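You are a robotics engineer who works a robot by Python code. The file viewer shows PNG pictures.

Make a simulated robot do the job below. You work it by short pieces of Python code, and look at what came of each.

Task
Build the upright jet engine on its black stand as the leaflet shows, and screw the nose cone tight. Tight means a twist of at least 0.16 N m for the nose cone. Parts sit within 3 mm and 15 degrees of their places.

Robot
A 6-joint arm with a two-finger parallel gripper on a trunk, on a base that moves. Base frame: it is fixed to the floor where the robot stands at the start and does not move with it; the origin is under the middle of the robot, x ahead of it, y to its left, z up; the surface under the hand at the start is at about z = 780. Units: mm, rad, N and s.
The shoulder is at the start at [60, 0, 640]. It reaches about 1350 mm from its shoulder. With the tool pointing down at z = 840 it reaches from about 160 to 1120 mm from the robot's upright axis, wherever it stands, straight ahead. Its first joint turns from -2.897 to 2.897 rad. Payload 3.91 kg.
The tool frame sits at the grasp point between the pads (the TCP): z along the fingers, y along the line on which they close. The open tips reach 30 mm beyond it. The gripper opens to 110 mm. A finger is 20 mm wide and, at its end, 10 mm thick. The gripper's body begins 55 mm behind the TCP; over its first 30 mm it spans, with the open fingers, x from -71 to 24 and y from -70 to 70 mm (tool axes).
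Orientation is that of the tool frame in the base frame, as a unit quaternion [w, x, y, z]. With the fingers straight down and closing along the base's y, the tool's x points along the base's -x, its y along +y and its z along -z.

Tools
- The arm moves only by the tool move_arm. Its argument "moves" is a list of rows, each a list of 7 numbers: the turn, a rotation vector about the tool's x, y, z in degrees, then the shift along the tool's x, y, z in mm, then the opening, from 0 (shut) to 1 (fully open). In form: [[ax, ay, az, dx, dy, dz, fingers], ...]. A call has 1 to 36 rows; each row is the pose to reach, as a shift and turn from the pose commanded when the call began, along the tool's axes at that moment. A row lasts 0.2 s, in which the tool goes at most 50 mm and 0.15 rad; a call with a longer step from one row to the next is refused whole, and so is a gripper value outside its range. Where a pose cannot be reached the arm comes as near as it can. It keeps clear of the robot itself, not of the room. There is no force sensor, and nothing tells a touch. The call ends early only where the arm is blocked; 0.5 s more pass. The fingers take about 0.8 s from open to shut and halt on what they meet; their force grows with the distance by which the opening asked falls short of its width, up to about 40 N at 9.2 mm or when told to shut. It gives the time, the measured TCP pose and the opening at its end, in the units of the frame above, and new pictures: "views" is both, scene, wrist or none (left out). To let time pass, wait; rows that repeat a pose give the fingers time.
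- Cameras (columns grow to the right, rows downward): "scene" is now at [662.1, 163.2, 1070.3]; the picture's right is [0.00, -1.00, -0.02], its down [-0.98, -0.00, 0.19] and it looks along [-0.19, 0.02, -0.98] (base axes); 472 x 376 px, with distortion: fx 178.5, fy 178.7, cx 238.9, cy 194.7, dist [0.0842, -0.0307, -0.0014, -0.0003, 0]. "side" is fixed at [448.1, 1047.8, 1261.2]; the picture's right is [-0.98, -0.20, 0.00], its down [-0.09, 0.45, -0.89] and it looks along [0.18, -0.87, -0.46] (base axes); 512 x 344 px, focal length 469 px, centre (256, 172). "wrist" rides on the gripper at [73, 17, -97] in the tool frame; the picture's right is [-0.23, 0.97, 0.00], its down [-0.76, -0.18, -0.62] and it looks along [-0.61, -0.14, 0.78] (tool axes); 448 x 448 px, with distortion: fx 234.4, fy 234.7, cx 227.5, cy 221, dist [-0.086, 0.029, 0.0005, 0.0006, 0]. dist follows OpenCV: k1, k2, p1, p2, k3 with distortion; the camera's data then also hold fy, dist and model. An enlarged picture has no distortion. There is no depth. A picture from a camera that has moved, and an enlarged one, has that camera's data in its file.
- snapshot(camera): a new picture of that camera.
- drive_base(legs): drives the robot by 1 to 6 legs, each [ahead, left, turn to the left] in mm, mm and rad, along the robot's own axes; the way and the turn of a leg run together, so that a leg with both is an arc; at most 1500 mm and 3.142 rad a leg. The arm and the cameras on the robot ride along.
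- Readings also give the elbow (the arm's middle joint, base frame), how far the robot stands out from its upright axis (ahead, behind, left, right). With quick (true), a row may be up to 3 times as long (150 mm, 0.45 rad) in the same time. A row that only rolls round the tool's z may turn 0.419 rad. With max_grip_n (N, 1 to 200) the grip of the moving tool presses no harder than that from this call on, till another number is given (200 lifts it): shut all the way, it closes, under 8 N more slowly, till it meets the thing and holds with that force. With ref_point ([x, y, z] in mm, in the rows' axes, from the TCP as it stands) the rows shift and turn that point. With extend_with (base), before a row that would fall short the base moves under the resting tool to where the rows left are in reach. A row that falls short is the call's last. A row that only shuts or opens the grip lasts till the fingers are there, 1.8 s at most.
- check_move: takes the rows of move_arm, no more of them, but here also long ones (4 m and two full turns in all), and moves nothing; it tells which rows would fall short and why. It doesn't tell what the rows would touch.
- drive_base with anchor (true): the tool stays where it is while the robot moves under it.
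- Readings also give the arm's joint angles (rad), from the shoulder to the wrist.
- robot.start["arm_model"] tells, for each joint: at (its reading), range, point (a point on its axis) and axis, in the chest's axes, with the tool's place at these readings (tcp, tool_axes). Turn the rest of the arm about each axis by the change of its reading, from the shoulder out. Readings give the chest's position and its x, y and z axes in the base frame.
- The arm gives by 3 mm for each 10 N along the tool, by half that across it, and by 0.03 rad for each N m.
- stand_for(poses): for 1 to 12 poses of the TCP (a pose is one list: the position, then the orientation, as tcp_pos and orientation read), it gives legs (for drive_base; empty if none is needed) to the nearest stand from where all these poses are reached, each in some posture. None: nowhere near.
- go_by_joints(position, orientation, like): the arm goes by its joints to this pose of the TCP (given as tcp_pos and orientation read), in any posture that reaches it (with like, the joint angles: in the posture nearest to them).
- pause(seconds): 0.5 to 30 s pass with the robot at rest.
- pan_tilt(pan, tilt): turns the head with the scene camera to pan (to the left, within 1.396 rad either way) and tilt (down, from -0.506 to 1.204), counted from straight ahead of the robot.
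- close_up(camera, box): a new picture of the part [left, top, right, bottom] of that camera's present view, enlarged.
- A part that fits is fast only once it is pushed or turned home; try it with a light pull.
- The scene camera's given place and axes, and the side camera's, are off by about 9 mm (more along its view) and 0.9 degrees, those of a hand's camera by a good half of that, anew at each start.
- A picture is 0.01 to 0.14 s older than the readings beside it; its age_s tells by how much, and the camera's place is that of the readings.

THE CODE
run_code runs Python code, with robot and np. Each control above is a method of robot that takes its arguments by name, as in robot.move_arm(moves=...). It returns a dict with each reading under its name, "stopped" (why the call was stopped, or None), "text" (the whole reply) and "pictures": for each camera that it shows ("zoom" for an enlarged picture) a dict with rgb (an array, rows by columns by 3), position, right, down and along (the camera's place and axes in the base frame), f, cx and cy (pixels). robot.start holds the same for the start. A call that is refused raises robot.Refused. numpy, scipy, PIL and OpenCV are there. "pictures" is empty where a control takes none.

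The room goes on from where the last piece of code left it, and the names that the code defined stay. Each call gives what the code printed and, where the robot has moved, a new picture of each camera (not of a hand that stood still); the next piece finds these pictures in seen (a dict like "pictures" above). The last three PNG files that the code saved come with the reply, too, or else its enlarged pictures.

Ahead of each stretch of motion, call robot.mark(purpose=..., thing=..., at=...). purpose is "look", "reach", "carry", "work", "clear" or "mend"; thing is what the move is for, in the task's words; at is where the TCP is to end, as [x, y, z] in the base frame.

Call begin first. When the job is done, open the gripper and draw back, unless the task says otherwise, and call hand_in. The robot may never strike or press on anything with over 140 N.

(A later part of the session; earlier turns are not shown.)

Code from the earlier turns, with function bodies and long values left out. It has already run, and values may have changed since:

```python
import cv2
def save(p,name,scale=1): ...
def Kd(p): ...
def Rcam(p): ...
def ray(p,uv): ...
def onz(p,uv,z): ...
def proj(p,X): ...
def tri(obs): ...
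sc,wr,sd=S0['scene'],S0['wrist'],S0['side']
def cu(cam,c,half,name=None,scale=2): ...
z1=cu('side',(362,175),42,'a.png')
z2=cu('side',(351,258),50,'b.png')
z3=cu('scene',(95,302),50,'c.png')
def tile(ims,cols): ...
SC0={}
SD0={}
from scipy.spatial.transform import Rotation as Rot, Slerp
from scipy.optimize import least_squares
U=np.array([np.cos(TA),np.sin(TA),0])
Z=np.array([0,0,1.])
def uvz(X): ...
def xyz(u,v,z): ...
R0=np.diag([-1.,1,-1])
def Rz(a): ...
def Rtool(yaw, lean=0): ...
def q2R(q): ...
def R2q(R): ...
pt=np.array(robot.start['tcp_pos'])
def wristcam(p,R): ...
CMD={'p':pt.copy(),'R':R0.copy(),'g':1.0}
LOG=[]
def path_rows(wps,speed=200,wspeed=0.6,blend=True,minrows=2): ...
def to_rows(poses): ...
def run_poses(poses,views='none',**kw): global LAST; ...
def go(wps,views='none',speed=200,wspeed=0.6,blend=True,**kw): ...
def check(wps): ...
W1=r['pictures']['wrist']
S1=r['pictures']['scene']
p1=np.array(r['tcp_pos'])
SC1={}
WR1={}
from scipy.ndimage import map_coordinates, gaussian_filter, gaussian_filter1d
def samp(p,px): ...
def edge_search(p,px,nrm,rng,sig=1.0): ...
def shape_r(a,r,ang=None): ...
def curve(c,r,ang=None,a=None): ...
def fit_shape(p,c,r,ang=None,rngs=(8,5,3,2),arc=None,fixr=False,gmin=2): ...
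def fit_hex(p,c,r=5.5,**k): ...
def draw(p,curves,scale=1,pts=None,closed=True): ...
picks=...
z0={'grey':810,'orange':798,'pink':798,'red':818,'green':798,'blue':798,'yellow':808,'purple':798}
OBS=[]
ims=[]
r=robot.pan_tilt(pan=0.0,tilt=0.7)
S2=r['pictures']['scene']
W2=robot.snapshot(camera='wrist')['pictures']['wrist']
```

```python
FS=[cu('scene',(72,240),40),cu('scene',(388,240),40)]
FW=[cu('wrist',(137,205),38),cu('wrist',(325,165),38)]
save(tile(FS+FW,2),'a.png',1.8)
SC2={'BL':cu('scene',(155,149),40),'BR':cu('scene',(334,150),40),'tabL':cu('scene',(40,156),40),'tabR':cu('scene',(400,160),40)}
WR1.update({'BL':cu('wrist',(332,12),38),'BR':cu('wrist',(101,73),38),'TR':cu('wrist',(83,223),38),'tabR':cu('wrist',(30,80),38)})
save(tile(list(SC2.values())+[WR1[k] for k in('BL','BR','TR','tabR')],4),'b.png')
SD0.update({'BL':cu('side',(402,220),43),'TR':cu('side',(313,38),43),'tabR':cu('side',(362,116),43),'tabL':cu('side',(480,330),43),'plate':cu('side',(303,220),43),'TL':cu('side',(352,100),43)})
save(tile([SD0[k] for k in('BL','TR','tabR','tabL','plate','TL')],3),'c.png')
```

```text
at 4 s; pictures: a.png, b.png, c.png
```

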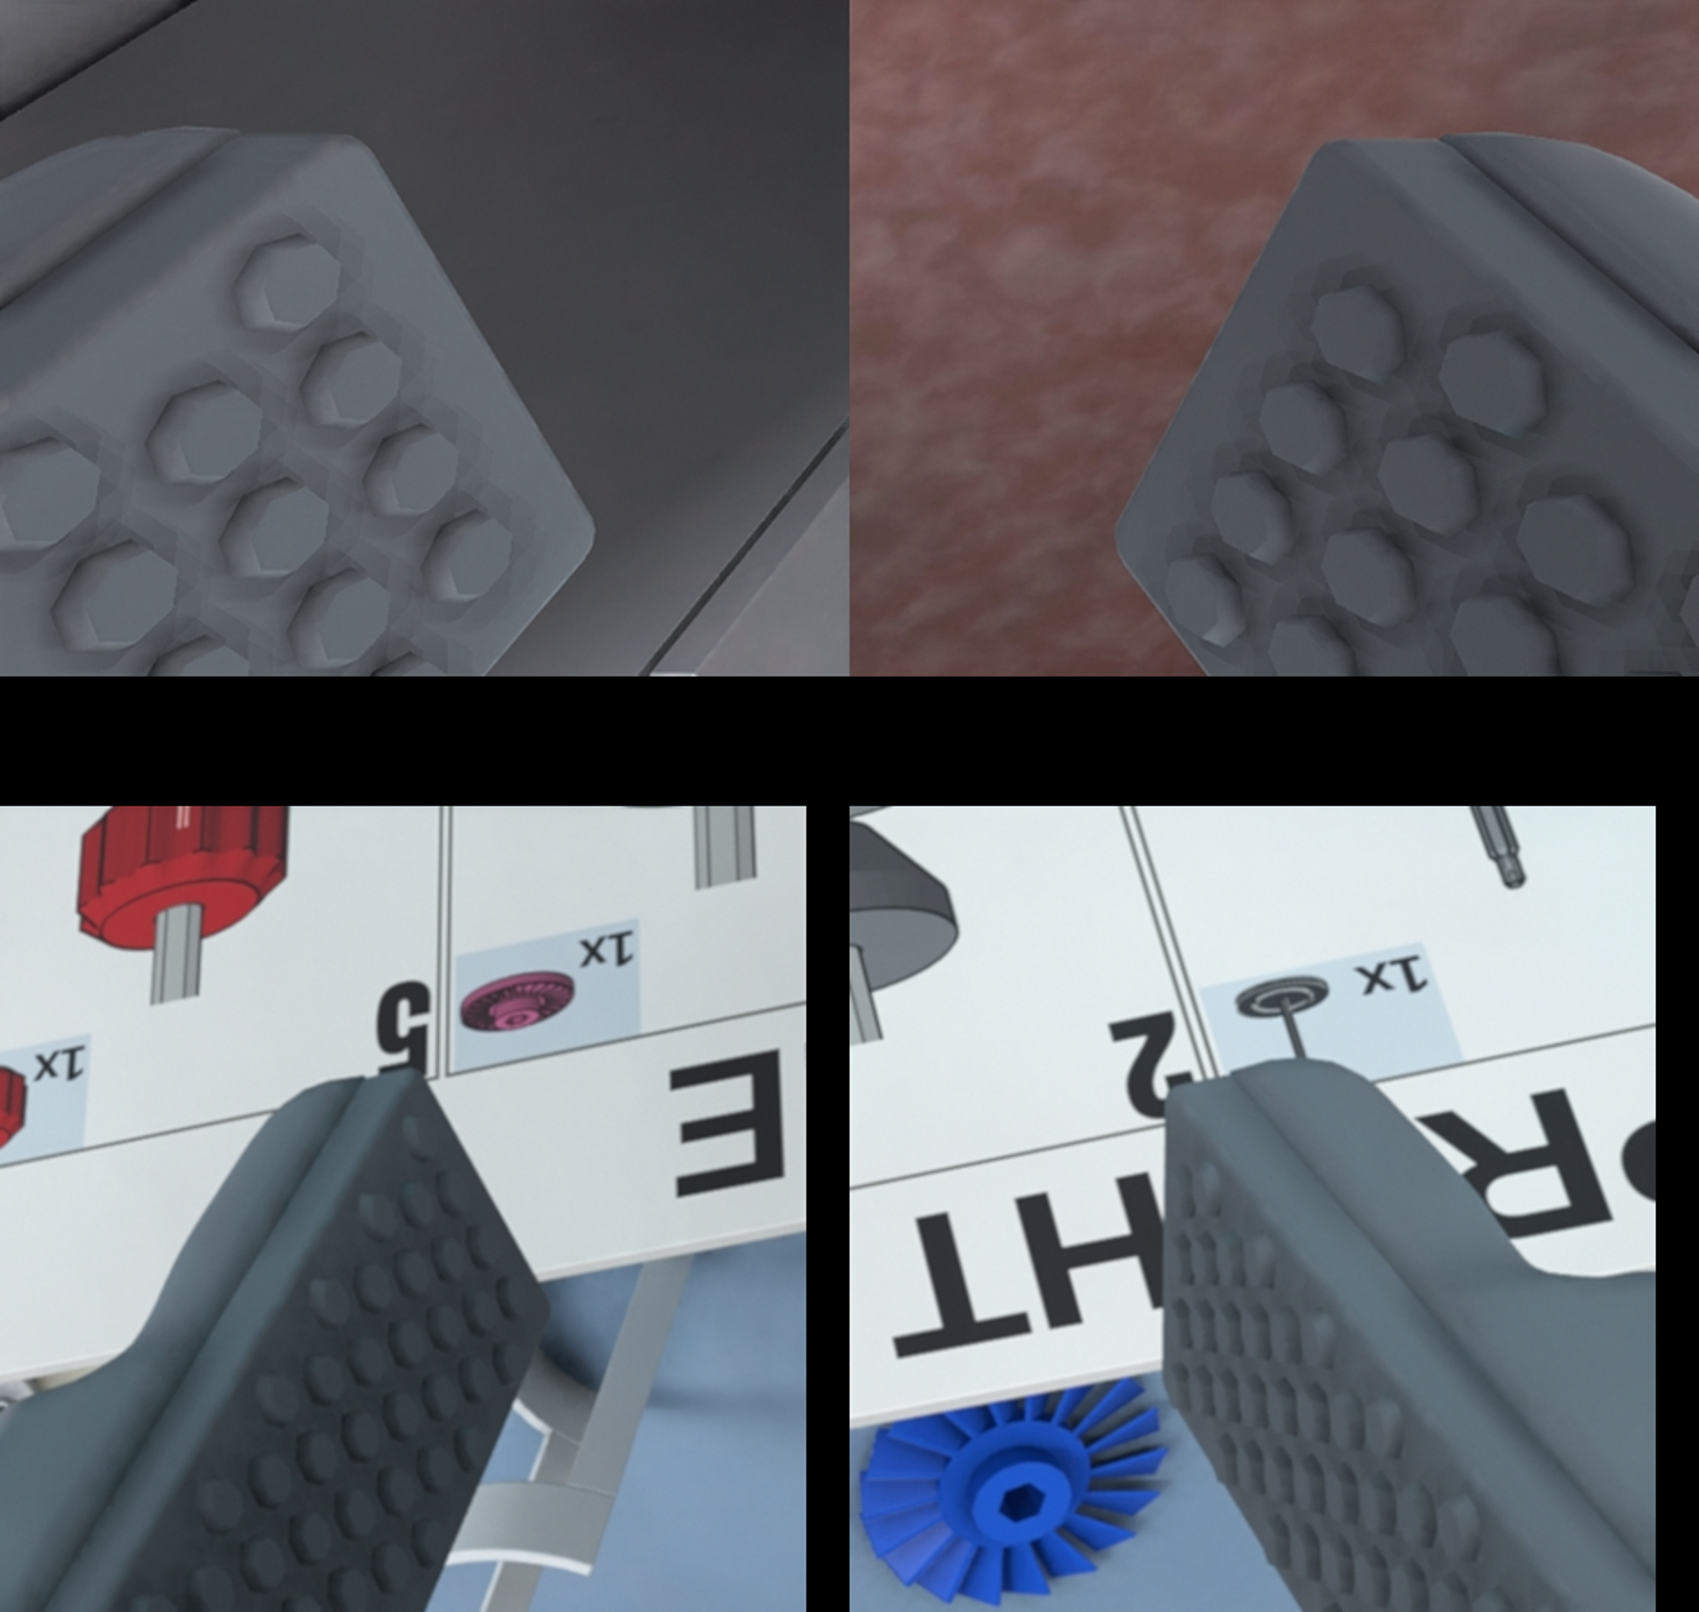

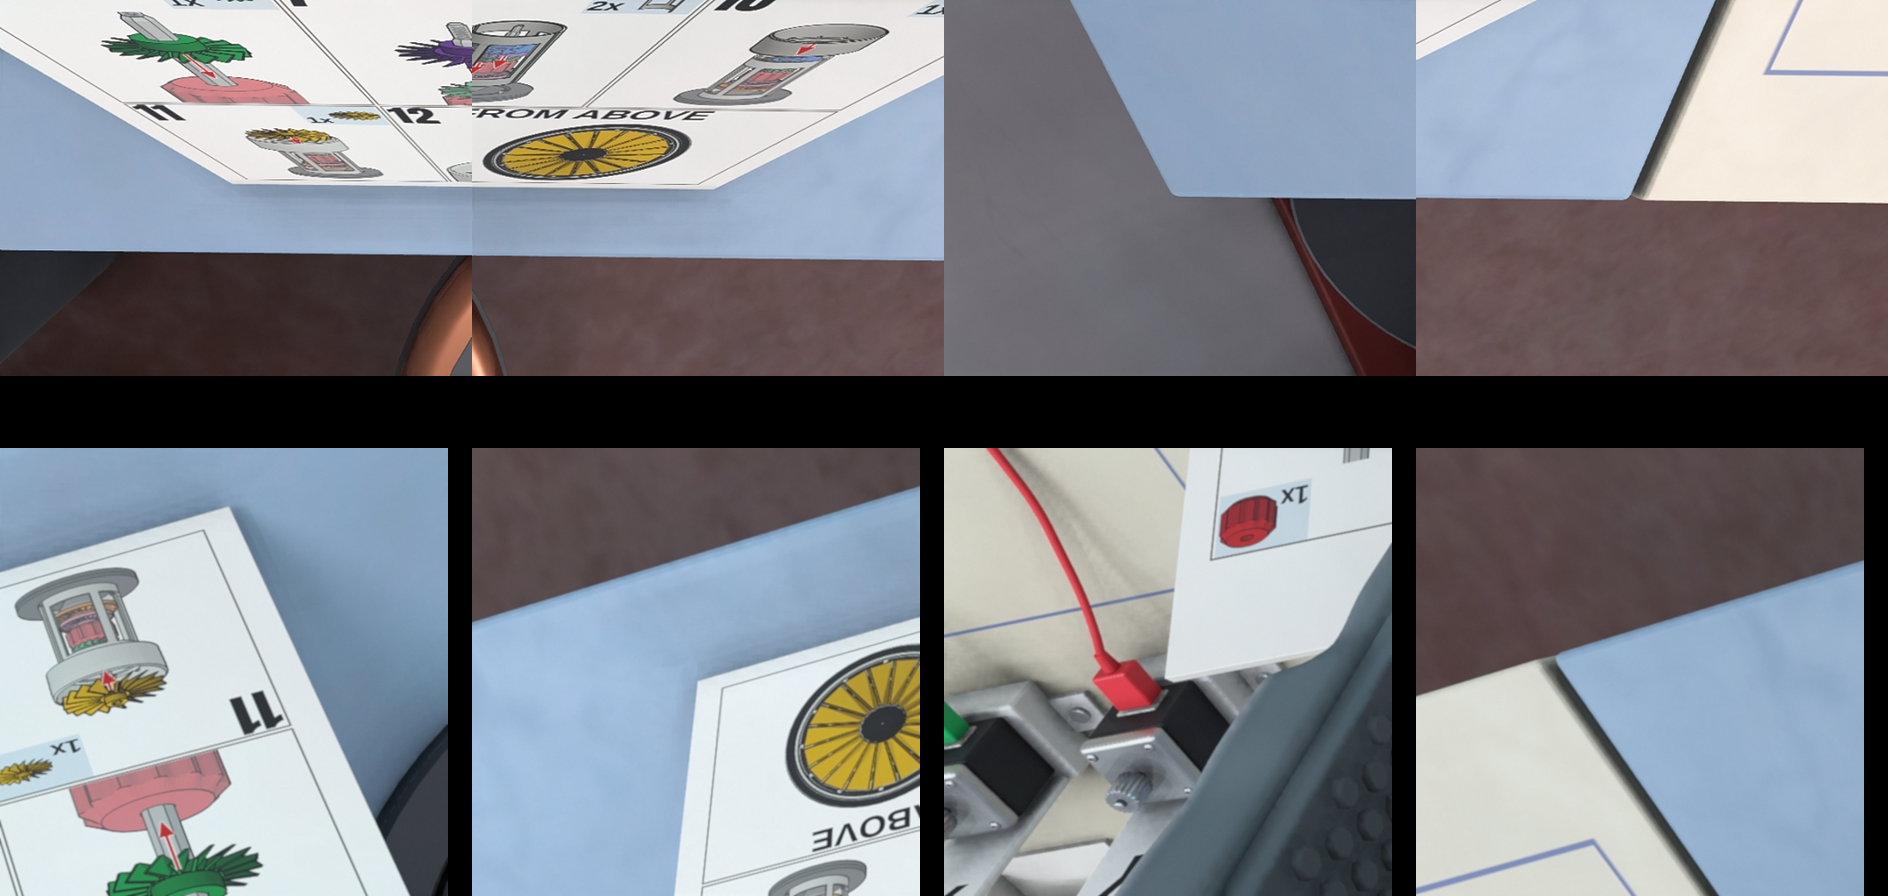

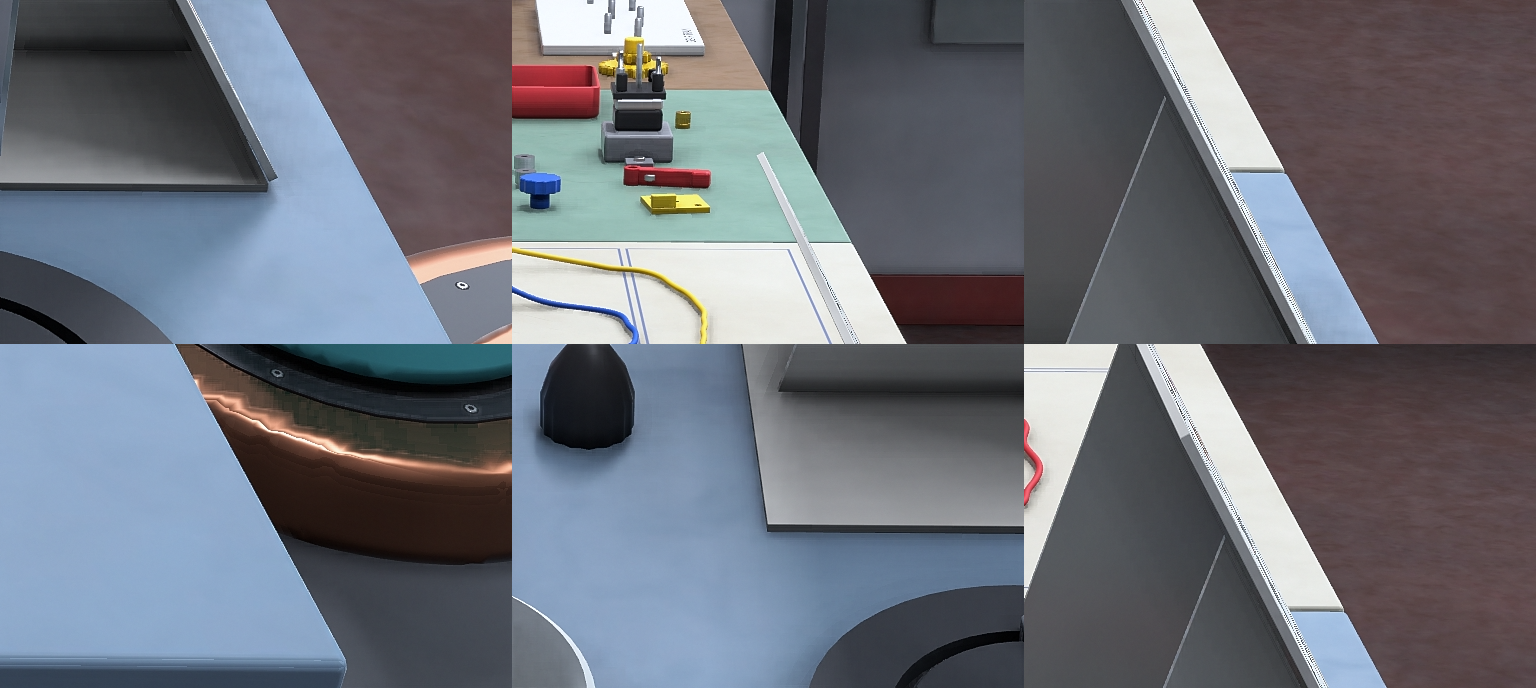

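```python
from scipy.sparse import lil_matrix
def T4(R,p): T=np.eye(4);T[:3,:3]=R;T[:3,3]=p;return T
def Tcam(p): return T4(Rcam(p),p['position'])
def Texp(x): return T4(Rot.from_rotvec(x[3:6]).as_matrix(),x[:3])
def Tlog(T): return np.r_[T[:3,3],Rot.from_matrix(T[:3,:3]).as_rotvec()]
def Tmean(Ts,w=None):
    w=np.ones(len(Ts)) if w is None else np.array(w,float)
    return T4(Rot.from_matrix([T[:3,:3] for T in Ts]).mean(w).as_matrix(),np.average([T[:3,3] for T in Ts],0,w))
inv=np.linalg.inv
STOPS={}
def add_stop(name,read,cmd,wpic,spic=None,head=2):
    STOPS[name]=dict(read=T4(q2R(read['orientation']),read['tcp_pos']),cmd=T4(cmd['R'],cmd['p']),w=Tcam(wpic),s=None if spic is None else Tcam(spic),head=head)
add_stop('0',robot.start,dict(R=R0,p=pt),wr,sc,0)
add_stop('1',LOG[0][1],LOG[0][0],W1,S1,0)
MW0=Tmean([inv(s['read'])@s['w'] for s in STOPS.values()]);MW0[:3,3]=[72.9,16.8,-97]
MS0={0:Tmean([MW0@inv(s['w'])@s['s'] for s in STOPS.values()]),2:MW0@inv(Tcam(W2))@Tcam(S2)}
print(MS0[0][:3,3],MS0[2][:3,3])
for o in OBS:
    o['cam']={'s':'scene','w':'wrist','d':'side'}[o['tag'][0]];o['stop']=o['tag'][1:] or None;o['head']=0
    f=fit_shape(o['p'],onz(o['p'],o['px'],z0[o['name']]),6.1) if o['name'] in('grey','red') else fit_hex(o['p'],onz(o['p'],o['px'],z0[o['name']]),5.2,rngs=(4,3,2))
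    o['ang_r']=f['r']/((f['c']-o['p']['position'])@o['p']['along']);o['rname']='rr' if o['name'] in('grey','red') else 'rh';o['sig']=0.5
def ob(name,cam,stop,p,px,sig=1.5,head=2,**k): OBS.append(dict(name=name,cam=cam,stop=stop,p=p,px=np.array(px,float),sig=sig,head=head,**k))
q=lambda x,y:((x+.5)/1.8-.5,(y+.5)/1.8-.5)
ob('F-+','scene','1',FS[0],q(361,137),3);ob('F++','scene','1',FS[0],q(600,535),3)
ob('F--','scene','1',FS[1],q(1317-849.6,141),3);ob('F+-','scene','1',FS[1],q(1111-849.6,535),3)
ob('F+-','wrist','1',FW[0],q(417,1066-806.4),2.5);ob('F--','wrist','1',FW[0],q(553,1308-806.4),2.5)
ob('F++','wrist','1',FW[1],q(1166-849.6,1086-806.4),2.5);ob('F-+','wrist','1',FW[1],q(1163-849.6,1378-806.4),2.5)
ob('LBL','scene','1',SC2['BL'],(233,183));ob('LBL','wrist','1',WR1['BL'],(229,507-448));ob('LBL','side',None,SD0['BL'],(276,178))
ob('LBR','scene','1',SC2['BR'],(716-472,189));ob('LBR','wrist','1',WR1['BR'],(699-472,681-448))
ob('LTR','wrist','1',WR1['TR'],(1166-944,677-448));ob('LTR','side',None,SD0['TR'],(763-512,152))
ob('LTL','wrist','1',WR1['ring'],(1150-896,646-448),2);ob('LTL','scene','1',SC1['tip'],(1532-1416,456-376),head=0);ob('LTL','side',None,SD0['TL'],(1189-1024,435-344),2)
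ob('tabR','scene','1',SC2['tabR'],(1630-1416,199),3);ob('tabR','wrist','1',WR1['tabR'],(1556-1416,657-448),3);ob('tabR','side',None,SD0['tabR'],(1284-1024,173),3)
ob('tabL','scene','1',SC2['tabL'],(1174-944,196),3);ob('tabL','side',None,SD0['tabL'],(345,660-344),4)
ob('tip','side',None,z1,(514/2,135/2),1);ob('tip','scene','1',SC1['tip'],(1429-1416,568-376),1.5,head=0)
ob('plate','side',None,SD0['plate'],(767-512,524-344));ob('plate','scene','1',SC1['nose'],(556-472,720-376),head=0);ob('plate','scene','0',sc,(389/2.5-.3,628/2.5-.3),0.7,head=0)
ob('pin1','side',None,z2,(556/2,455/2),2);ob('pin1','scene','0',z3,(225/2,453/2),2,head=0);ob('pin1','wrist','1',WR1['stand'],(765-448,671-448),2)
ob('pin2','side',None,z2,(471/2,136/2),2);ob('pin2','scene','0',z3,(674/2,386/2),2,head=0);ob('pin2','wrist','1',WR1['stand'],(556-448,720-448),2)
for n,uv in [('pink',(491,290)),('red',(556,422)),('grey',(265,407)),('yellow',(394,514)),('orange',(626,504)),('blue',(691,341))]:
    ob(n,'wrist','0',wr,((uv[0]+.5)/2.2-.5,(uv[1]+.5)/2.2-.5),0.5)
CAL={}
def nominal_T(s):
    Ts=[s['read'],s['w']@inv(MW0),s['cmd']];w=[1,1.5,1]
    return Tmean(Ts,w)
def projT(T,p,X,fs):
    c=(X-T[:3,3])@T[:3,:3];x,y=c[0]/c[2],c[1]/c[2]
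    d=p.get('dist')
    if d is not None and np.any(d):
        r2=x*x+y*y;k=1+d[0]*r2+d[1]*r2*r2;x,y=x*k+2*d[2]*x*y+d[3]*(r2+2*x*x),y*k+d[2]*(r2+2*y*y)+2*d[3]*x*y
    return np.array([p['cx']+fs*p['f']*x,p['cy']+fs*p.get('fy',p['f'])*y]),c[2]
PRI=[]   # extra priors: functions of the points dict
def BA(verbose=True,fsig=0.02):
    names=sorted({o['name'] for o in OBS if not o['name'].startswith('F')});rn=sorted({o['rname'] for o in OBS if 'rname' in o})
    idx={};n=0
    for k,m in [('side',7),('scene',7),('wrist',7),('h0',6),('fing',3)]+[('stop'+s,6) for s in STOPS]+[('P'+k,3) for k in names]+[('R'+k,1) for k in rn]:
        idx[k]=slice(n,n+m);n+=m
    x0=np.zeros(n);x0[idx['fing']]=[10,55.3,30]
    for k in names:
        if k in CAL.get('P',{}): x0[idx['P'+k]]=CAL['P'][k]
        else:
            l=[o for o in OBS if o['name']==k];X=tri([(o['p'],o['px']) for o in l])[0]
            x0[idx['P'+k]]=(inv(nominal_T(STOPS[l[0]['stop']]))@np.r_[X,1])[:3] if k.startswith('@') and l[0]['stop'] else X
    for k in rn: x0[idx['R'+k]]=5.5
    for k,v in CAL.get('raw',{}).items():
        if k in idx: x0[idx[k]]=v
    Tn={s:nominal_T(v) for s,v in STOPS.items()};Td=Tcam(sd)
    def unpack(x):
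        g=lambda k:x[idx[k]]
        C=dict(side=Td@Texp(g('side')),wrist=MW0@Texp(g('wrist')),scene={0:MS0[0]@Texp(g('h0'))@Texp(g('scene')),2:MS0[2]@Texp(g('scene'))},
          fs={c:1+g(c)[6] for c in('side','scene','wrist')},T={s:Tn[s]@Texp(g('stop'+s)) for s in STOPS},P={k:g('P'+k) for k in names},R={k:g('R'+k)[0] for k in rn},fing=g('fing'))
        return C
    def res(x,split=False):
        C=unpack(x);g=lambda k:x[idx[k]];r=[];rr=[]
        for o in OBS:
            Tt=C['T'].get(o['stop'])
            T=C['side'] if o['cam']=='side' else Tt@(C['wrist'] if o['cam']=='wrist' else C['scene'][o['head']])
            nm=o['name']
            if nm[0]=='F': X=(Tt@np.r_[C['fing']*[1 if nm[1]=='+' else -1,1 if nm[2]=='+' else -1,1]+[0,(1 if nm[2]=='+' else -1)*(o.get('open',110)-110)/2,0],1])[:3]
            elif nm[0]=='@': X=(Tt@np.r_[C['P'][nm],1])[:3]
            else: X=C['P'][nm]
            px,dep=projT(T,o['p'],X,C['fs'][o['cam']]);r.append((px-o['px'])/o['sig'])
            if 'rname' in o: rr.append((C['R'][o['rname']]/dep*C['fs'][o['cam']]-o['ang_r'])*o['p']['f']/o.get('rsig',0.25))
        if split: return r,rr
        d=np.radians
        pr=[g('side')/[6,6,12,d(.6),d(.6),d(.6),fsig],g('scene')/[6,6,12,d(.6),d(.6),d(.6),fsig],g('wrist')/[3.5,3.5,7,d(.4),d(.4),d(.4),fsig],g('h0')/[.6,.6,.6,d(.15),d(.15),d(.15)],(g('fing')-[10,55.3,30])/[.5,.4,.3]]
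        pr+=[g('stop'+s)/[.5,.5,.5,d(.1),d(.1),d(.1)] for s in STOPS]
        pr+=[np.atleast_1d(f(C['P'])) for f in PRI]
        rob=lambda a:a/(1+(a/3)**2)**0.25
        return np.r_[rob(np.concatenate(r)),rob(np.array(rr)),np.concatenate(pr)]
    s=least_squares(res,x0,x_scale='jac',method='lm' ,max_nfev=20000)
    CAL.update(unpack(s.x));CAL['raw']={k:s.x[v] for k,v in idx.items()}
    cov=np.linalg.pinv(s.jac.T@s.jac);sdv=np.sqrt(np.diag(cov))
    if verbose:
        print('cost',2*s.cost,'n',len(s.fun)-n)
        for c in('side','scene','wrist','h0'): v=s.x[idx[c]];print(c,v[:3],np.degrees(v[3:6]),v[6:]*100,'+-',sdv[idx[c]][:3],sdv[idx[c]][6:]*100)
        print('fing',CAL['fing'],'R',CAL['R'])
        for k in names: print(k,CAL['P'][k],'uvz',uvz(CAL['P'][k]),'+-',sdv[idx['P'+k]])
        r,rr=res(s.x,True)
        print('large:',[(o['name'],o['cam'],o['stop'],(e*o['sig']).round(1).tolist()) for o,e in zip(OBS,r) if abs(e).max()>2.5])
        print('rr',np.array(rr))
PRI.append(lambda P:[(P['pink'][2]-P[k][2])/0.3 for k in('blue','green','purple','orange')] if False else [(P['LBL'][2]-P['LBR'][2])/.2,(P['LTL'][2]-P['LTR'][2])/.3,(P['tabL'][2]-P['tabR'][2])/.5,(P['pin1'][2]-P['pin2'][2])/.2,(P['blue'][2]-P['purple'][2])/.2,(P['blue'][2]-P['green'][2])/.2])
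import time;t0=time.time();BA();print(time.time()-t0)
```

```text
[-90.46   2.18 -24.  ] [-54.96   0.65 -27.85]
cost 47.2970023717138 n 105
side [-1.62 -8.7  -4.8 ] [ 0.01  0.18 -0.02] [-0.02] +- [2.21 1.47 5.3 ] [0.52]
scene [4.79 0.65 9.33] [-0.53 -0.03  0.22] [0.02] +- [0.26 0.28 0.5 ] [0.26]
wrist [1.08 0.68 1.54] [-0.28 -0.04  0.1 ] [-0.12] +- [0.32 0.43 1.07] [0.28]
h0 [ 0.5  -0.12  0.11] [0.03 0.09 0.01] [] +- [0.45 0.49 0.44] []
fing [ 9.46 55.5  30.02] R {'rh': np.float64(5.2123815885024), 'rr': np.float64(6.095012926238987)}
LBL [319.08 269.99 786.19] uvz [366.36 201.22 786.19] +- [1.04 0.91 1.33]
LBR [ 396.44 -142.16  786.19] uvz [ 360.29 -218.09  786.19] +- [1.06 1.25 1.34]
LTL [ 465.48  296.35 1045.35] uvz [ 515.07  197.97 1045.35] +- [0.67 0.84 0.82]
LTR [ 543.05 -113.83 1045.39] uvz [ 509.61 -219.44 1045.39] +- [0.87 1.04 0.84]
blue [674.03 278.22 794.31] uvz [715.87 138.77 794.31] +- [0.93 0.86 1.27]
green [790.6  338.44 794.28] uvz [842.08 174.63 794.28] +- [1.21 1.13 1.3 ]
grey [646.49 -37.45 810.29] uvz [ 626.17 -165.14  810.29] +- [0.91 0.92 1.25]
orange [819.61 219.15 794.13] uvz [846.81  51.95 794.13] +- [1.41 0.95 1.76]
pin1 [410.25 447.76 799.4 ] uvz [491.03 357.33 799.4 ] +- [1.11 1.38 1.27]
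pin2 [425.4  364.59 799.39] uvz [489.36 272.81 799.39] +- [1.03 1.15 1.27]
pink [607.46 146.76 794.29] uvz [624.5   23.15 794.29] +- [0.8  0.65 1.23]
plate [507.3  304.41 783.02] uvz [557.66 197.56 783.02] +- [0.92 0.98 1.32]
purple [745.14 569.55 794.3 ] uvz [843.44 410.16 794.3 ] +- [1.41 1.69 1.29]
red [707.61 172.47 814.21] uvz [727.78  28.45 814.21] +- [0.93 0.72 1.24]
tabL [237.23 539.38 780.56] uvz [339.66 481.5  780.56] +- [1.57 1.98 1.62]
tabR [ 394.63 -296.82  780.52] uvz [ 327.8  -369.3   780.52] +- [1.34 2.12 1.65]
tip [417.54 406.24 972.05] uvz [489.92 315.19 972.05] +- [0.88 1.15 0.92]
yellow [768.56  20.   812.25] uvz [ 757.21 -133.09  812.25] +- [1.14 0.86 1.34]
large: []
rr [-0.32 -0.16  1.36 -0.86  1.39 -0.34 -0.1   0.72 -1.09 -0.56  1.02  1.56 -1.28  0.43  1.18 -0.61 -0.28  0.64  1.21  0.06 -0.38  0.97  1.19 -0.33
 -0.26]
2.6859264373779297
at 4 s; pictures: none, as the robot has not moved
```

```python
BA(verbose=False,fsig=0.0005)
def setT(p,T):
    p['rgb'];o=dict(p);o.update(position=T[:3,3].copy(),right=T[:3,0].copy(),down=T[:3,1].copy(),along=T[:3,2].copy());return o
def fix(p,cam,T=None,head=2):
    if cam=='side': return setT(p,CAL['side'])
    if isinstance(T,str): T=CAL['T'][T]
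    if T is None: T=np.eye(4)
    return setT(p,T@(CAL['wrist'] if cam=='wrist' else CAL['scene'][head]))
P=CAL['P'];print({k:P[k].round(1).tolist() for k in P})
ax=P['tip'].copy()
ims=[]
for nm,p in [('s0',fix(z3,'scene','0',0)),('d',fix(z2,'side')),('w1',fix(WR1['stand'],'wrist','1'))]:
    cs=[]
    for r_ in (70,45,40.5):
        f=fit_shape(p,[ax[0],ax[1],792.3],r_,rngs=(8,5,3,2),gmin=0.8);print(nm,r_,f['c'],round(f['r'],2),f['n']);cs.append(curve(f['c'],f['r']))
    ims.append(draw(p,cs,2))
save(tile(ims,2),'a.png')
for k in ('grey','orange','pink','red','green','blue','yellow'):
    p=fix(SC0[k],'scene','0',0)
    f=fit_shape(p,P[k],{'grey':24,'red':20}.get(k,12),rngs=(10,5,3,2));print(k,'top r',round(f['r'],2),f['c']-P[k])
    f=fit_shape(p,P[k],6.1) if k in('grey','red') else fit_hex(p,P[k],5.2,rngs=(4,3,2));print('   bore',round(f['r'],2),None if f['ang'] is None else np.degrees(f['ang']))
# shaft profile in the side camera
p=fix(z1,'side')
d=ax-p['position'];d[2]=0;d/=np.linalg.norm(d);side=np.cross(d,Z);print('view azimuth',np.degrees(np.arctan2(d[1],d[0])))
s=np.arange(-10,10,0.025);zz=np.arange(976,915,-0.05)
G=ax*[1,1,0]+s[None,:,None]*side+zz[:,None,None]*Z
im=samp(p,proj(p,G.reshape(-1,3)).reshape(len(zz),len(s),2));save(np.clip(im[:,::2]*1.4,0,255).astype(np.uint8),'b.png')
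for za,zb in((964,961),(945,925)):
    pr=im[(zz<za)&(zz>zb)].mean(0);g=np.linalg.norm(gaussian_filter1d(pr,5,axis=0,order=1),axis=1)
    print([(round(s[i],2),round(float(g[i]),2)) for i in range(1,len(s)-1) if g[i]>g[i-1] and g[i]>=g[i+1] and g[i]>0.2])
```

```text
{'LBL': [319.2, 270.0, 786.4], 'LBR': [396.6, -142.0, 786.4], 'LTL': [465.5, 296.4, 1045.4], 'LTR': [543.1, -113.8, 1045.4], 'blue': [674.0, 278.1, 794.5], 'green': [790.6, 338.3, 794.5], 'grey': [646.5, -37.4, 810.5], 'orange': [819.5, 219.1, 794.3], 'pin1': [410.4, 447.7, 799.6], 'pin2': [425.5, 364.5, 799.6], 'pink': [607.5, 146.8, 794.5], 'plate': [507.4, 304.4, 783.2], 'purple': [745.1, 569.4, 794.5], 'red': [707.6, 172.5, 814.4], 'tabL': [237.5, 539.3, 780.8], 'tabR': [394.8, -296.5, 780.7], 'tip': [417.6, 406.2, 972.1], 'yellow': [768.5, 20.1, 812.5]}
s0 70 [417.73 406.66 792.3 ] 71.07 87
s0 45 [415.6  408.83 792.3 ] 44.97 115
s0 40.5 [416.31 408.03 792.3 ] 40.58 115
d 70 [417.38 407.03 792.3 ] 71.32 91
d 45 [417.58 403.36 792.3 ] 44.8 115
d 40.5 [417.32 406.26 792.3 ] 42.17 92
w1 70 [417.96 405.58 792.3 ] 69.8 62
w1 45 [418.26 407.84 792.3 ] 44.59 95
w1 40.5 [418.03 407.2  792.3 ] 40.23 106
grey top r 24.86 [0.02 0.01 0.  ]
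   bore 6.12 None
orange top r 11.95 [-0.02  0.01  0.  ]
   bore 5.25 47.832371597857446
pink top r 11.98 [-0.01  0.04  0.  ]
   bore 5.24 21.930994958074713
red top r 19.96 [0.01 0.01 0.  ]
   bore 6.15 None
green top r 11.96 [ 0.   -0.01  0.  ]
   bore 5.26 40.148197528267936
blue top r 11.95 [-0.01  0.01  0.  ]
   bore 5.24 23.050586506045565
yellow top r 11.97 [ 0.02 -0.01  0.  ]
   bore 5.2 20.110093152293686
view azimuth -92.85759535039959
[(np.float64(-4.05), 2.31), (np.float64(-3.4), 1.48), (np.float64(-2.8), 0.39), (np.float64(-2.22), 0.27), (np.float64(-1.4), 0.21), (np.float64(0.05), 4.48), (np.float64(0.55), 5.81), (np.float64(1.05), 2.03), (np.float64(1.45), 2.49), (np.float64(2.2), 2.92), (np.float64(3.0), 4.37), (np.float64(3.78), 7.05), (np.float64(4.33), 0.58)]
[(np.float64(-5.75), 1.85), (np.float64(-5.15), 0.21), (np.float64(-1.77), 0.49), (np.float64(3.4), 0.44), (np.float64(3.85), 2.91), (np.float64(5.25), 1.31), (np.float64(5.6), 1.5)]
at 4 s; pictures: b.png
```

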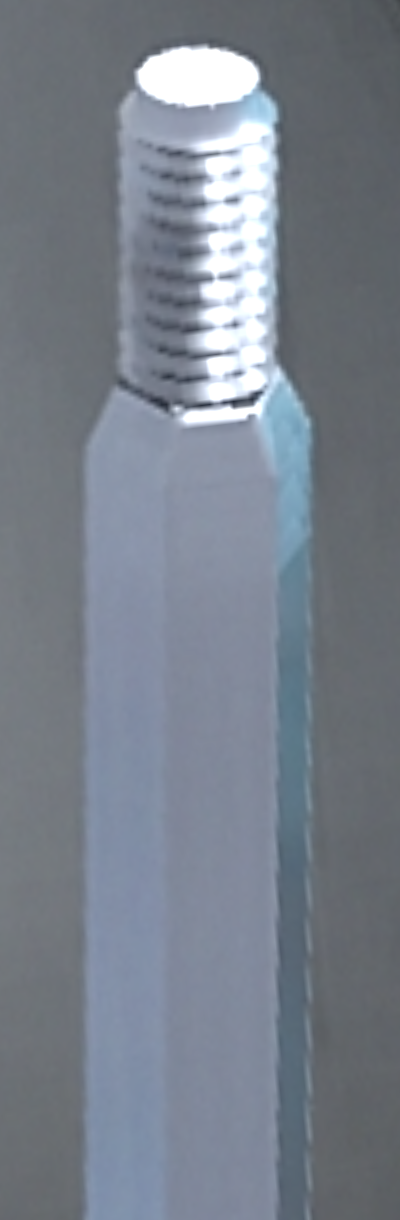

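```python
SHAFT_ANG=np.radians(40.3)
pB1=fix(SC1['caseB'],'scene','1',0);pBd=fix(SD0['caseB'],'side');pAd=fix(SD0['caseA'],'side');pA0=fix(SC0['caseA'],'scene','0',0)
for nm,a,b in [('top far',(381,23),(192,36)),('top near',(211,190),(301,68.7)),('bot near',(31,319),(302.7,322.7)),('bot far',(133,220),(198.7,280))]:
    X,e=tri([(pB1,a),(pBd,b)]);print('B',nm,X,uvz(X),e)
for nm,b in [('bot near',(310/1.5,488/1.5)),('bot far',(525/1.5,391/1.5))]:
    X=onz(pAd,b,780.6);print('A',nm,X,uvz(X))
print('A s0',onz(pA0,(428/1.5,1061/1.5-376),780.6),onz(pA0,(63/1.5,793/1.5-376),780.6))
pr1=fix(SC1['ring'],'scene','1',0);prd=fix(SD0['ring'],'side')
X,e=tri([(pr1,(1168-944,563-376)),(prd,(1280-1024,815-688))]);print('ring top',X,uvz(X),e)
pn1=fix(SC1['nose'],'scene','1',0);pnd=fix(SD0['nose'],'side');pn0=fix(SC0['nose'],'scene','0',0)
S2c=fix(S2,'scene','1',2)
print('cabinet foot',uvz(onz(S2c,[(395/2.5,475/2.5),(478/2.5,880/2.5)],0)),'wall foot',uvz(onz(S2c,[(185/2.5,490/2.5)],0)))
AM=robot.start['arm_model'];CH=np.array([61.4,0,638.8])
def fk(q):
    T=np.eye(4);out=[]
    for i in range(7):
        a=np.array(AM['axis'][i]);p=np.array(AM['point'][i])
        out.append(((T@np.r_[p,1])[:3]+CH,T[:3,:3]@a))
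        if a.any():
            R=Rot.from_rotvec(a/np.linalg.norm(a)*(q[i]-AM['at'][i])).as_matrix();T=T@T4(R,p-R@p)
    return (T@np.r_[AM['tcp'],1])[:3]+CH,T[:3,:3]@np.array(AM['tool_axes']).T,out
def ik(p,R,q0=None):
    az=np.arctan2(p[1],p[0]-60);yaw=np.arctan2(-R[1,0],-R[0,0])
    q0=np.array([-az,0,0,1.9,0,1.2,(az-yaw+np.pi)%(2*np.pi)-np.pi]) if q0 is None else np.array(q0)
    def f(x):
        pp,RR,_=fk(x);return np.r_[pp-p,200*Rot.from_matrix(RR@R.T).as_rotvec(),x[2]]
    return least_squares(f,q0).x
print(fk(LOG[0][1]['joint angles'])[0],LOG[0][1]['tcp_pos'])
EDGE=np.linspace(P['LTL'],P['LTR'],200)+U*3-Z*1
def clearance(p,R):
    q=ik(p,R);_,_,J=fk(q);w=J[5][0];a=J[4][1]/np.linalg.norm(J[4][1])
    t=np.clip((EDGE-w)@a,-520,0);d=np.linalg.norm(EDGE-w-t[:,None]*a,axis=1);i=d.argmin()
    return round(d[i],1),round(t[i]),q.round(2)
for nm,p in [('grey',P['grey']+Z*20),('grey hi',P['grey']+Z*75),('pink',P['pink']+Z*24),('nose',xyz(612,125,815)),('red',P['red']+Z*12),('blue',P['blue']+Z*24),('yellow',P['yellow']+Z*20),('orange',P['orange']+Z*24)]:
    print(nm,[clearance(p+Z*(-30)-Rtool(0.2,l)[:,2]*30,Rtool(0.2,l))[:2] for l in(0,-0.1,-0.2,-0.3,-0.4)])
save(tile([pn1,pnd,pn0],3),'a.png',1.2)
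```

```text
B top far [ 769.39 -125.85  921.09] [ 729.05 -276.2   921.09] [array([ 0.2, -0.3]), array([0.1, 0.1])]
B top near [699.1  -79.54 920.95] [ 669.37 -216.84  920.95] [array([ 0.5, -0.9]), array([0.5, 0.3])]
B bot near [699.88 -81.02 778.73] [ 669.83 -218.45  778.73] [array([ 0. , -0.1]), array([0.1, 0. ])]
B bot far [ 769.85 -128.13  778.94] [ 729.05 -278.52  778.94] [array([ 0.7, -1.4]), array([1.1, 0.7])]
A bot near [758.33 491.45 780.6 ] [840.85 331.   780.6 ]
A bot far [704.81 424.76 780.6 ] [775.14 276.27 780.6 ]
A s0 [704.36 423.84 780.6 ] [757.2  490.27 780.6 ]
ring top [599.64 468.28 820.02] [680.72 339.82 820.02] [array([0.7, 3.4]), array([-3.8, -1.3])]
cabinet foot [[ -153.74   626.07     0.  ]
 [-2719.03   696.88     0.  ]] wall foot [-206.17 1251.77    0.  ]
[ 416.53   88.64 1190.14] [418.5, 90.8, 1189.3]
grey [(np.float64(41.8), -108), (np.float64(50.5), -130), (np.float64(57.2), -153), (np.float64(62.1), -176), (np.float64(65.1), -199)]
grey hi [(np.float64(82.3), -92), (np.float64(88.9), -116), (np.float64(93.5), -139), (np.float64(96.2), -162), (np.float64(97.1), -186)]
pink [(np.float64(31.0), -107), (np.float64(40.2), -128), (np.float64(47.5), -150), (np.float64(53.1), -173), (np.float64(56.9), -196)]
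nose [(np.float64(23.3), -98), (np.float64(32.8), -119), (np.float64(40.4), -142), (np.float64(46.2), -165), (np.float64(50.2), -188)]
red [(np.float64(75.4), -199), (np.float64(81.9), -221), (np.float64(86.3), -245), (np.float64(88.7), -268), (np.float64(89.4), -292)]
blue [(np.float64(66.9), -193), (np.float64(73.7), -215), (np.float64(78.5), -239), (np.float64(81.3), -262), (np.float64(82.4), -286)]
yellow [(np.float64(87.8), -230), (np.float64(92.7), -253), (np.float64(95.5), -277), (np.float64(96.4), -301), (np.float64(95.3), -325)]
orange [(np.float64(97.3), -318), (np.float64(98.3), -342), (np.float64(97.0), -367), (np.float64(93.5), -392), (np.float64(88.0), -416)]
at 4 s; pictures: a.png
```

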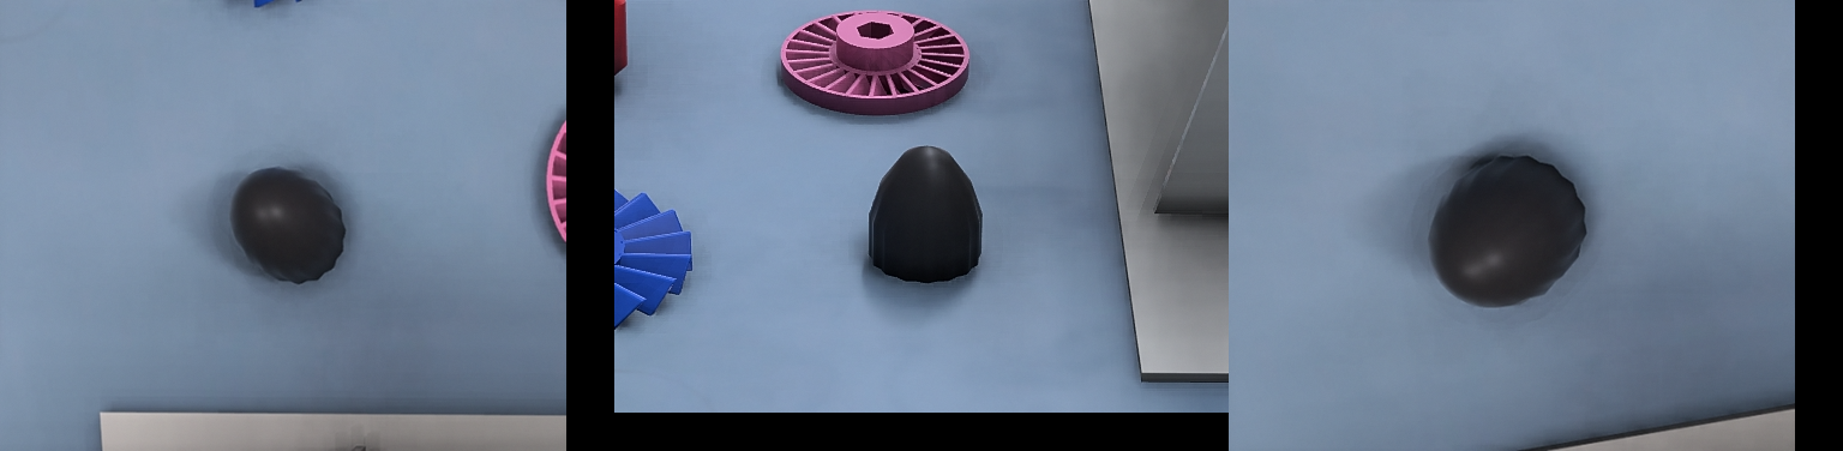

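```python
def stop_pics(name,r=None):
    w=robot.snapshot(camera='wrist');s=robot.snapshot(camera='scene')
    W=w['pictures']['wrist'];S=s['pictures']['scene']
    add_stop(name,r or LAST,CMD,W,S)
    T=nominal_T(STOPS[name]);CAL['T'][name]=T
    return T,S,W
R=Rtool(0.05)
wps=[(xyz(640,-85,1120),Rtool(0.1),0.8),(xyz(675,-125,888),R,0.66)]
print(check(wps),[clearance(w[0],w[1]) for w in wps])
robot.mark(purpose='reach',thing='grey tail cone',at=(P['grey']+Z*21).tolist())
r=go(wps,speed=200)
T,S3,W3=stop_pics('3')
za=fix(cu('side',(280,60),85),'side');zb=fix(cu('side',(255,85),45),'side')
q=r['joint angles'];_,_,J=fk(q);w=J[5][0];a=J[4][1]
axis=np.array([w-a*t for t in np.arange(0,300,5)])
save(draw(za,[axis,EDGE[::4],[w]],3),'a.png');save(zb,'b.png',2.5)
```

```text
every row is in reach [(np.float64(268.8), -150, array([-0.08, -0.  , -0.  ,  1.49, -0.  ,  1.66, -0.02])), (np.float64(98.8), -138, array([-0.02,  0.08, -0.  ,  1.82, -0.  ,  1.24, -0.03]))]
t 7.8 tcp [685.1, 9.6, 887.6] err [-1.28 -1.99 -0.4 ] rot [-0.12  0.11 -0.12] grip 73.0 q [-0.016, 0.073, 0.0, 1.824, 0.0, 1.243, -0.033] stopped None
at 8 s; pictures: scene, wrist, side, a.png, b.png
```

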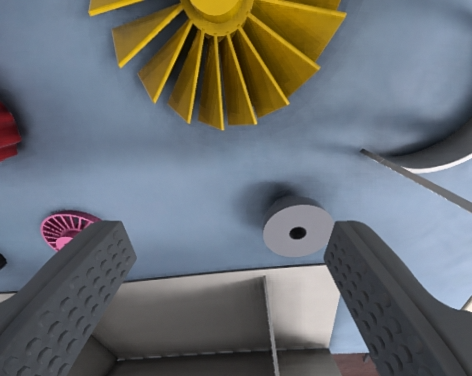

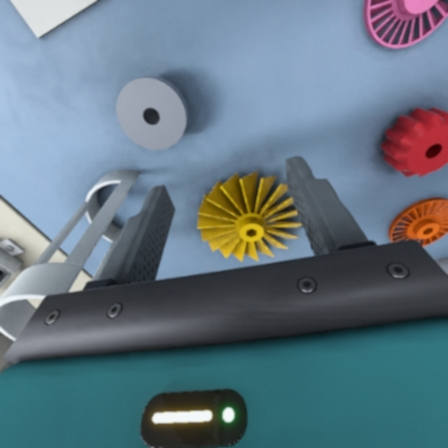

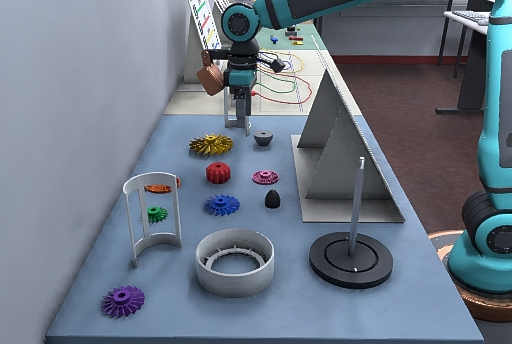

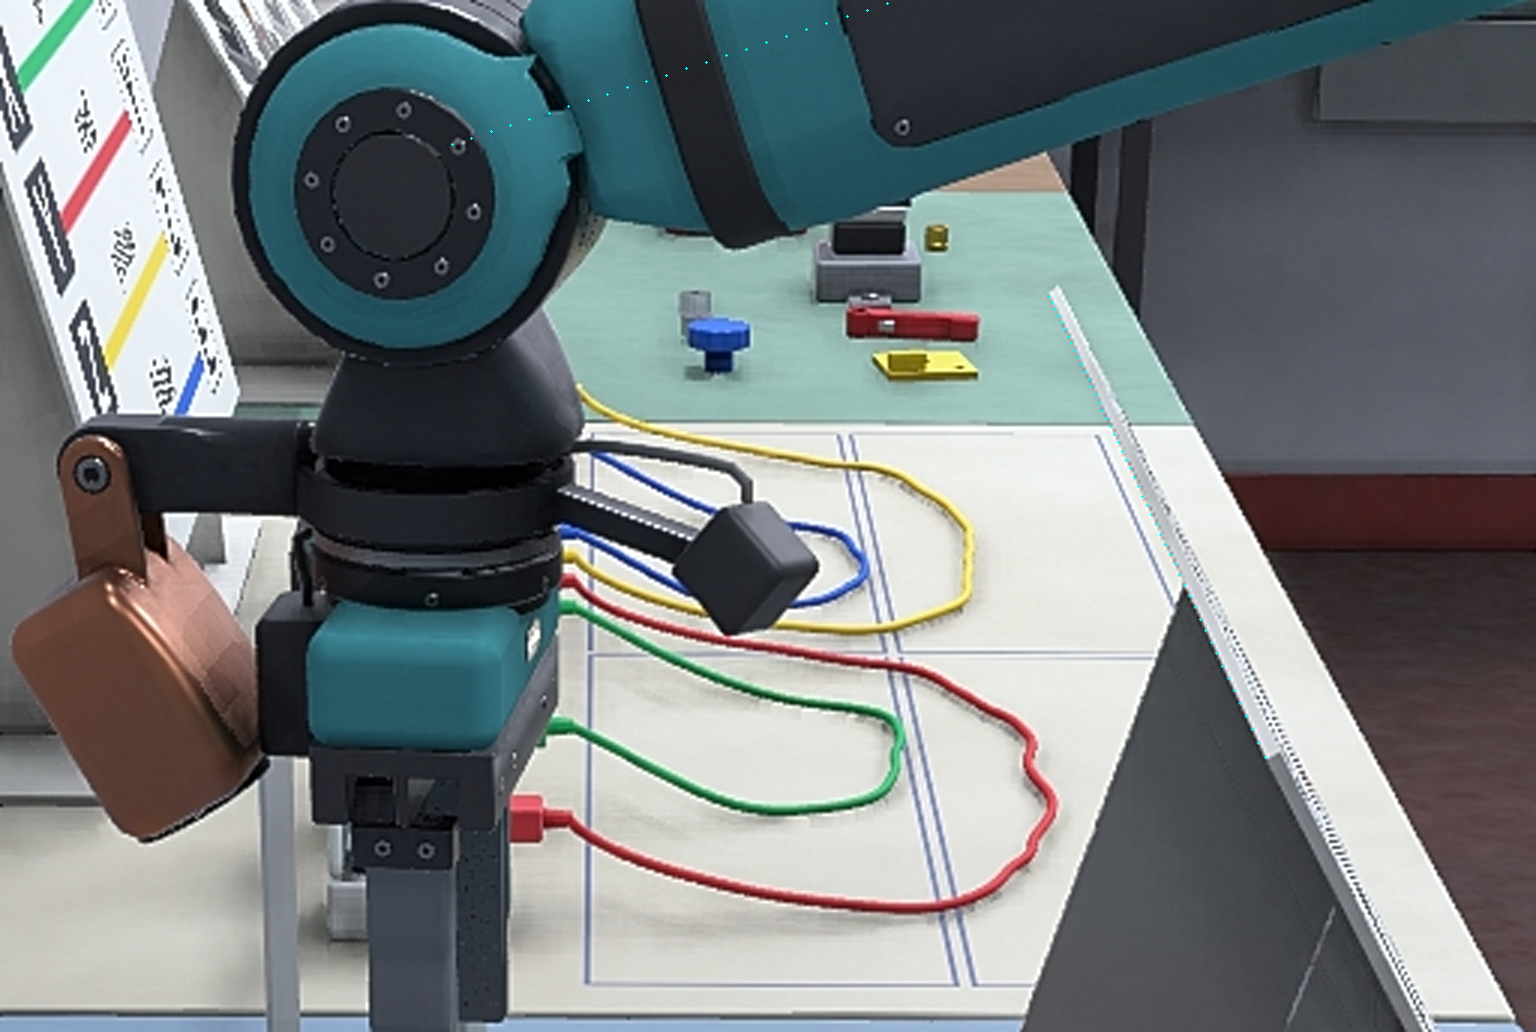

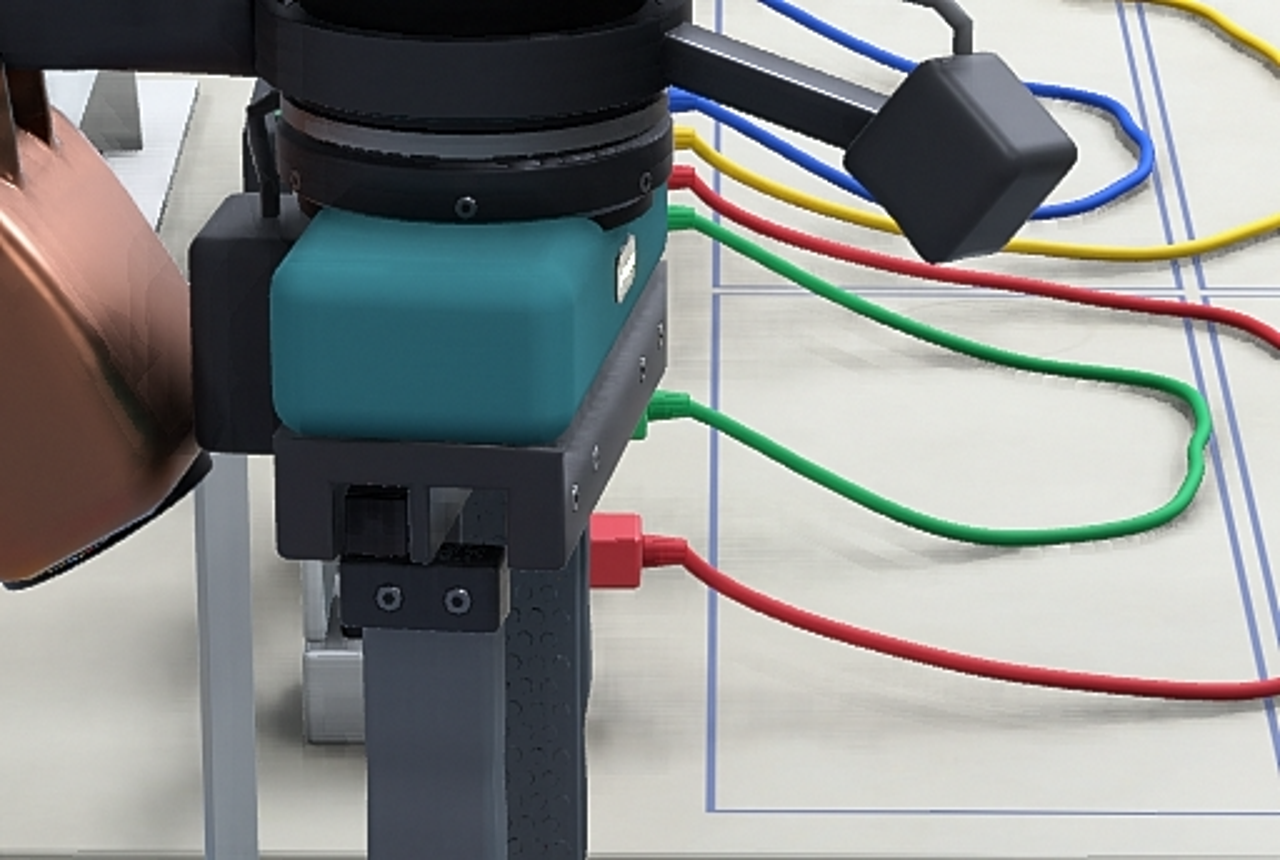

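```python
def linedist(p,uv,w,a):
    v=ray(p,uv)[0];n=np.cross(v,a);n/=np.linalg.norm(n);d=(p['position']-w)@n
    A=np.c_[v,-a];t=np.linalg.lstsq(A,w-p['position'],rcond=None)[0]
    return round(abs(d),1),round(t[1]),uvz(n).round(2)
wt=T[:3,3]-T[:3,2]*205;print('wrist',w,wt)
for uv in [(600,212),(660,226),(738,247),(790,230),(900,192),(1100,127),(1300,65),(1450,17)]:
    print(uv,linedist(za,(np.array(uv)+.5)/3-.5,wt,a))
def clearance(p,R,base=(0,0)):
    b=xyz(base[0],base[1],0)
    q=ik(p-b,R);_,_,J=fk(q);w=p-R[:,2]*205;a=J[4][1]/np.linalg.norm(J[4][1])
    t=np.clip((EDGE-w)@a,-520,0);d=np.linalg.norm(EDGE-w-t[:,None]*a,axis=1);i=d.argmin()
    return round(float(d[i]),1),round(t[i]),q.round(2)
# nose cone base centre
f=fit_shape(pn0,onz(pn0,(1522/1.2-1024,214/1.2),780.6),15,arc=[(-110,20)],rngs=(8,5,3));print(f['c'],f['r'],uvz(f['c']))
f=fit_shape(pn1,onz(pn1,(299/1.2,236/1.2),780.6),15,arc=[(-190,-60)],rngs=(8,5,3));print(f['c'],f['r'],uvz(f['c']))
NOSE=f['c'].copy()
for nm,tipc in [('grey',P['grey']-Z*9),('pink',P['pink']-Z*5),('nose',NOSE+Z*7)]:
    print(nm)
    for base in [(0,0),(0,-300),(0,-550),(0,300),(100,0),(100,300),(-100,0),(150,300)]:
        print('  ',base,[clearance(tipc-Rtool(0.187,l)[:,2]*30,Rtool(0.187,l),base)[0] for l in(0,-0.1,-0.2,-0.3,-0.4,-0.5,-0.6,-0.7)])
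zc=fix(cu('side',(218,72),43),'side');save(zc,'a.png',2.5)
```

```text
wrist [ 681.14    9.47 1097.4 ] [ 686.     10.94 1092.76]
(600, 212) (np.float64(22.4), -37, array([ 0.29, -0.17,  0.94]))
(660, 226) (np.float64(29.6), -50, array([ 0.29, -0.18,  0.94]))
(738, 247) (np.float64(39.6), -67, array([ 0.29, -0.19,  0.94]))
(790, 230) (np.float64(39.4), -80, array([ 0.29, -0.19,  0.94]))
(900, 192) (np.float64(38.6), -108, array([ 0.29, -0.19,  0.94]))
(1100, 127) (np.float64(37.9), -157, array([ 0.29, -0.19,  0.94]))
(1300, 65) (np.float64(37.9), -204, array([ 0.29, -0.19,  0.94]))
(1450, 17) (np.float64(37.5), -239, array([ 0.29, -0.19,  0.94]))
[574.12 251.79 780.6 ] 15.679637047701902 [612.7  132.71 780.6 ]
[574.26 251.52 780.6 ] 15.422805759907082 [612.78 132.42 780.6 ]
grey
   (0, 0) [42.5, 51.2, 57.9, 62.6, 65.7, 67.2, 67.2, 66.0]
   (0, -300) [42.8, 51.4, 58.2, 63.0, 66.1, 67.7, 67.8, 66.7]
   (0, -550) [46.2, 56.4, 65.4, 73.0, 79.3, 84.4, 88.6, 92.0]
   (0, 300) [44.3, 51.8, 56.8, 59.6, 60.4, 59.4, 56.8, 52.9]
   (100, 0) [44.0, 53.8, 61.9, 68.4, 73.5, 77.3, 79.9, 81.5]
   (100, 300) [52.6, 61.9, 69.2, 74.5, 78.0, 79.9, 80.5, 79.9]
   (-100, 0) [38.3, 45.3, 50.0, 52.5, 52.9, 51.4, 48.2, 43.6]
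   (150, 300) [56.6, 66.8, 74.9, 81.2, 85.8, 89.0, 90.9, 91.8]
pink
   (0, 0) [31.6, 40.9, 48.1, 53.6, 57.4, 59.6, 60.4, 60.1]
   (0, -300) [35.2, 43.9, 50.5, 55.1, 57.7, 58.7, 58.1, 56.3]
   (0, -550) [31.9, 38.3, 42.1, 43.4, 42.4, 39.5, 35.0, 29.0]
   (0, 300) [33.8, 42.7, 49.5, 54.4, 57.4, 58.8, 58.7, 57.3]
   (100, 0) [32.0, 42.2, 50.9, 58.1, 63.8, 68.4, 71.8, 74.2]
   (100, 300) [37.8, 48.0, 56.4, 63.2, 68.4, 72.2, 74.8, 76.4]
   (-100, 0) [28.1, 35.8, 41.1, 44.4, 45.6, 44.9, 42.6, 38.8]
   (150, 300) [39.2, 49.9, 59.0, 66.5, 72.6, 77.4, 81.2, 84.0]
nose
   (0, 0) [25.5, 34.9, 42.4, 48.0, 51.9, 54.2, 55.1, 54.8]
   (0, -300) [28.7, 37.3, 43.6, 47.7, 49.7, 50.0, 48.6, 45.9]
   (0, -550) [18.7, 23.2, 24.8, 23.5, 19.8, 13.9, 6.2, 3.1]
   (0, 300) [25.4, 34.7, 42.2, 47.7, 51.5, 53.8, 54.6, 54.1]
   (100, 0) [26.6, 37.1, 45.8, 53.1, 58.9, 63.4, 66.8, 69.2]
   (100, 300) [26.6, 37.0, 45.8, 52.9, 58.7, 63.1, 66.5, 68.8]
   (-100, 0) [21.9, 29.8, 35.4, 38.9, 40.3, 39.8, 37.7, 34.0]
   (150, 300) [26.3, 37.0, 46.2, 54.0, 60.6, 66.0, 70.4, 73.9]
at 8 s; pictures: a.png
```

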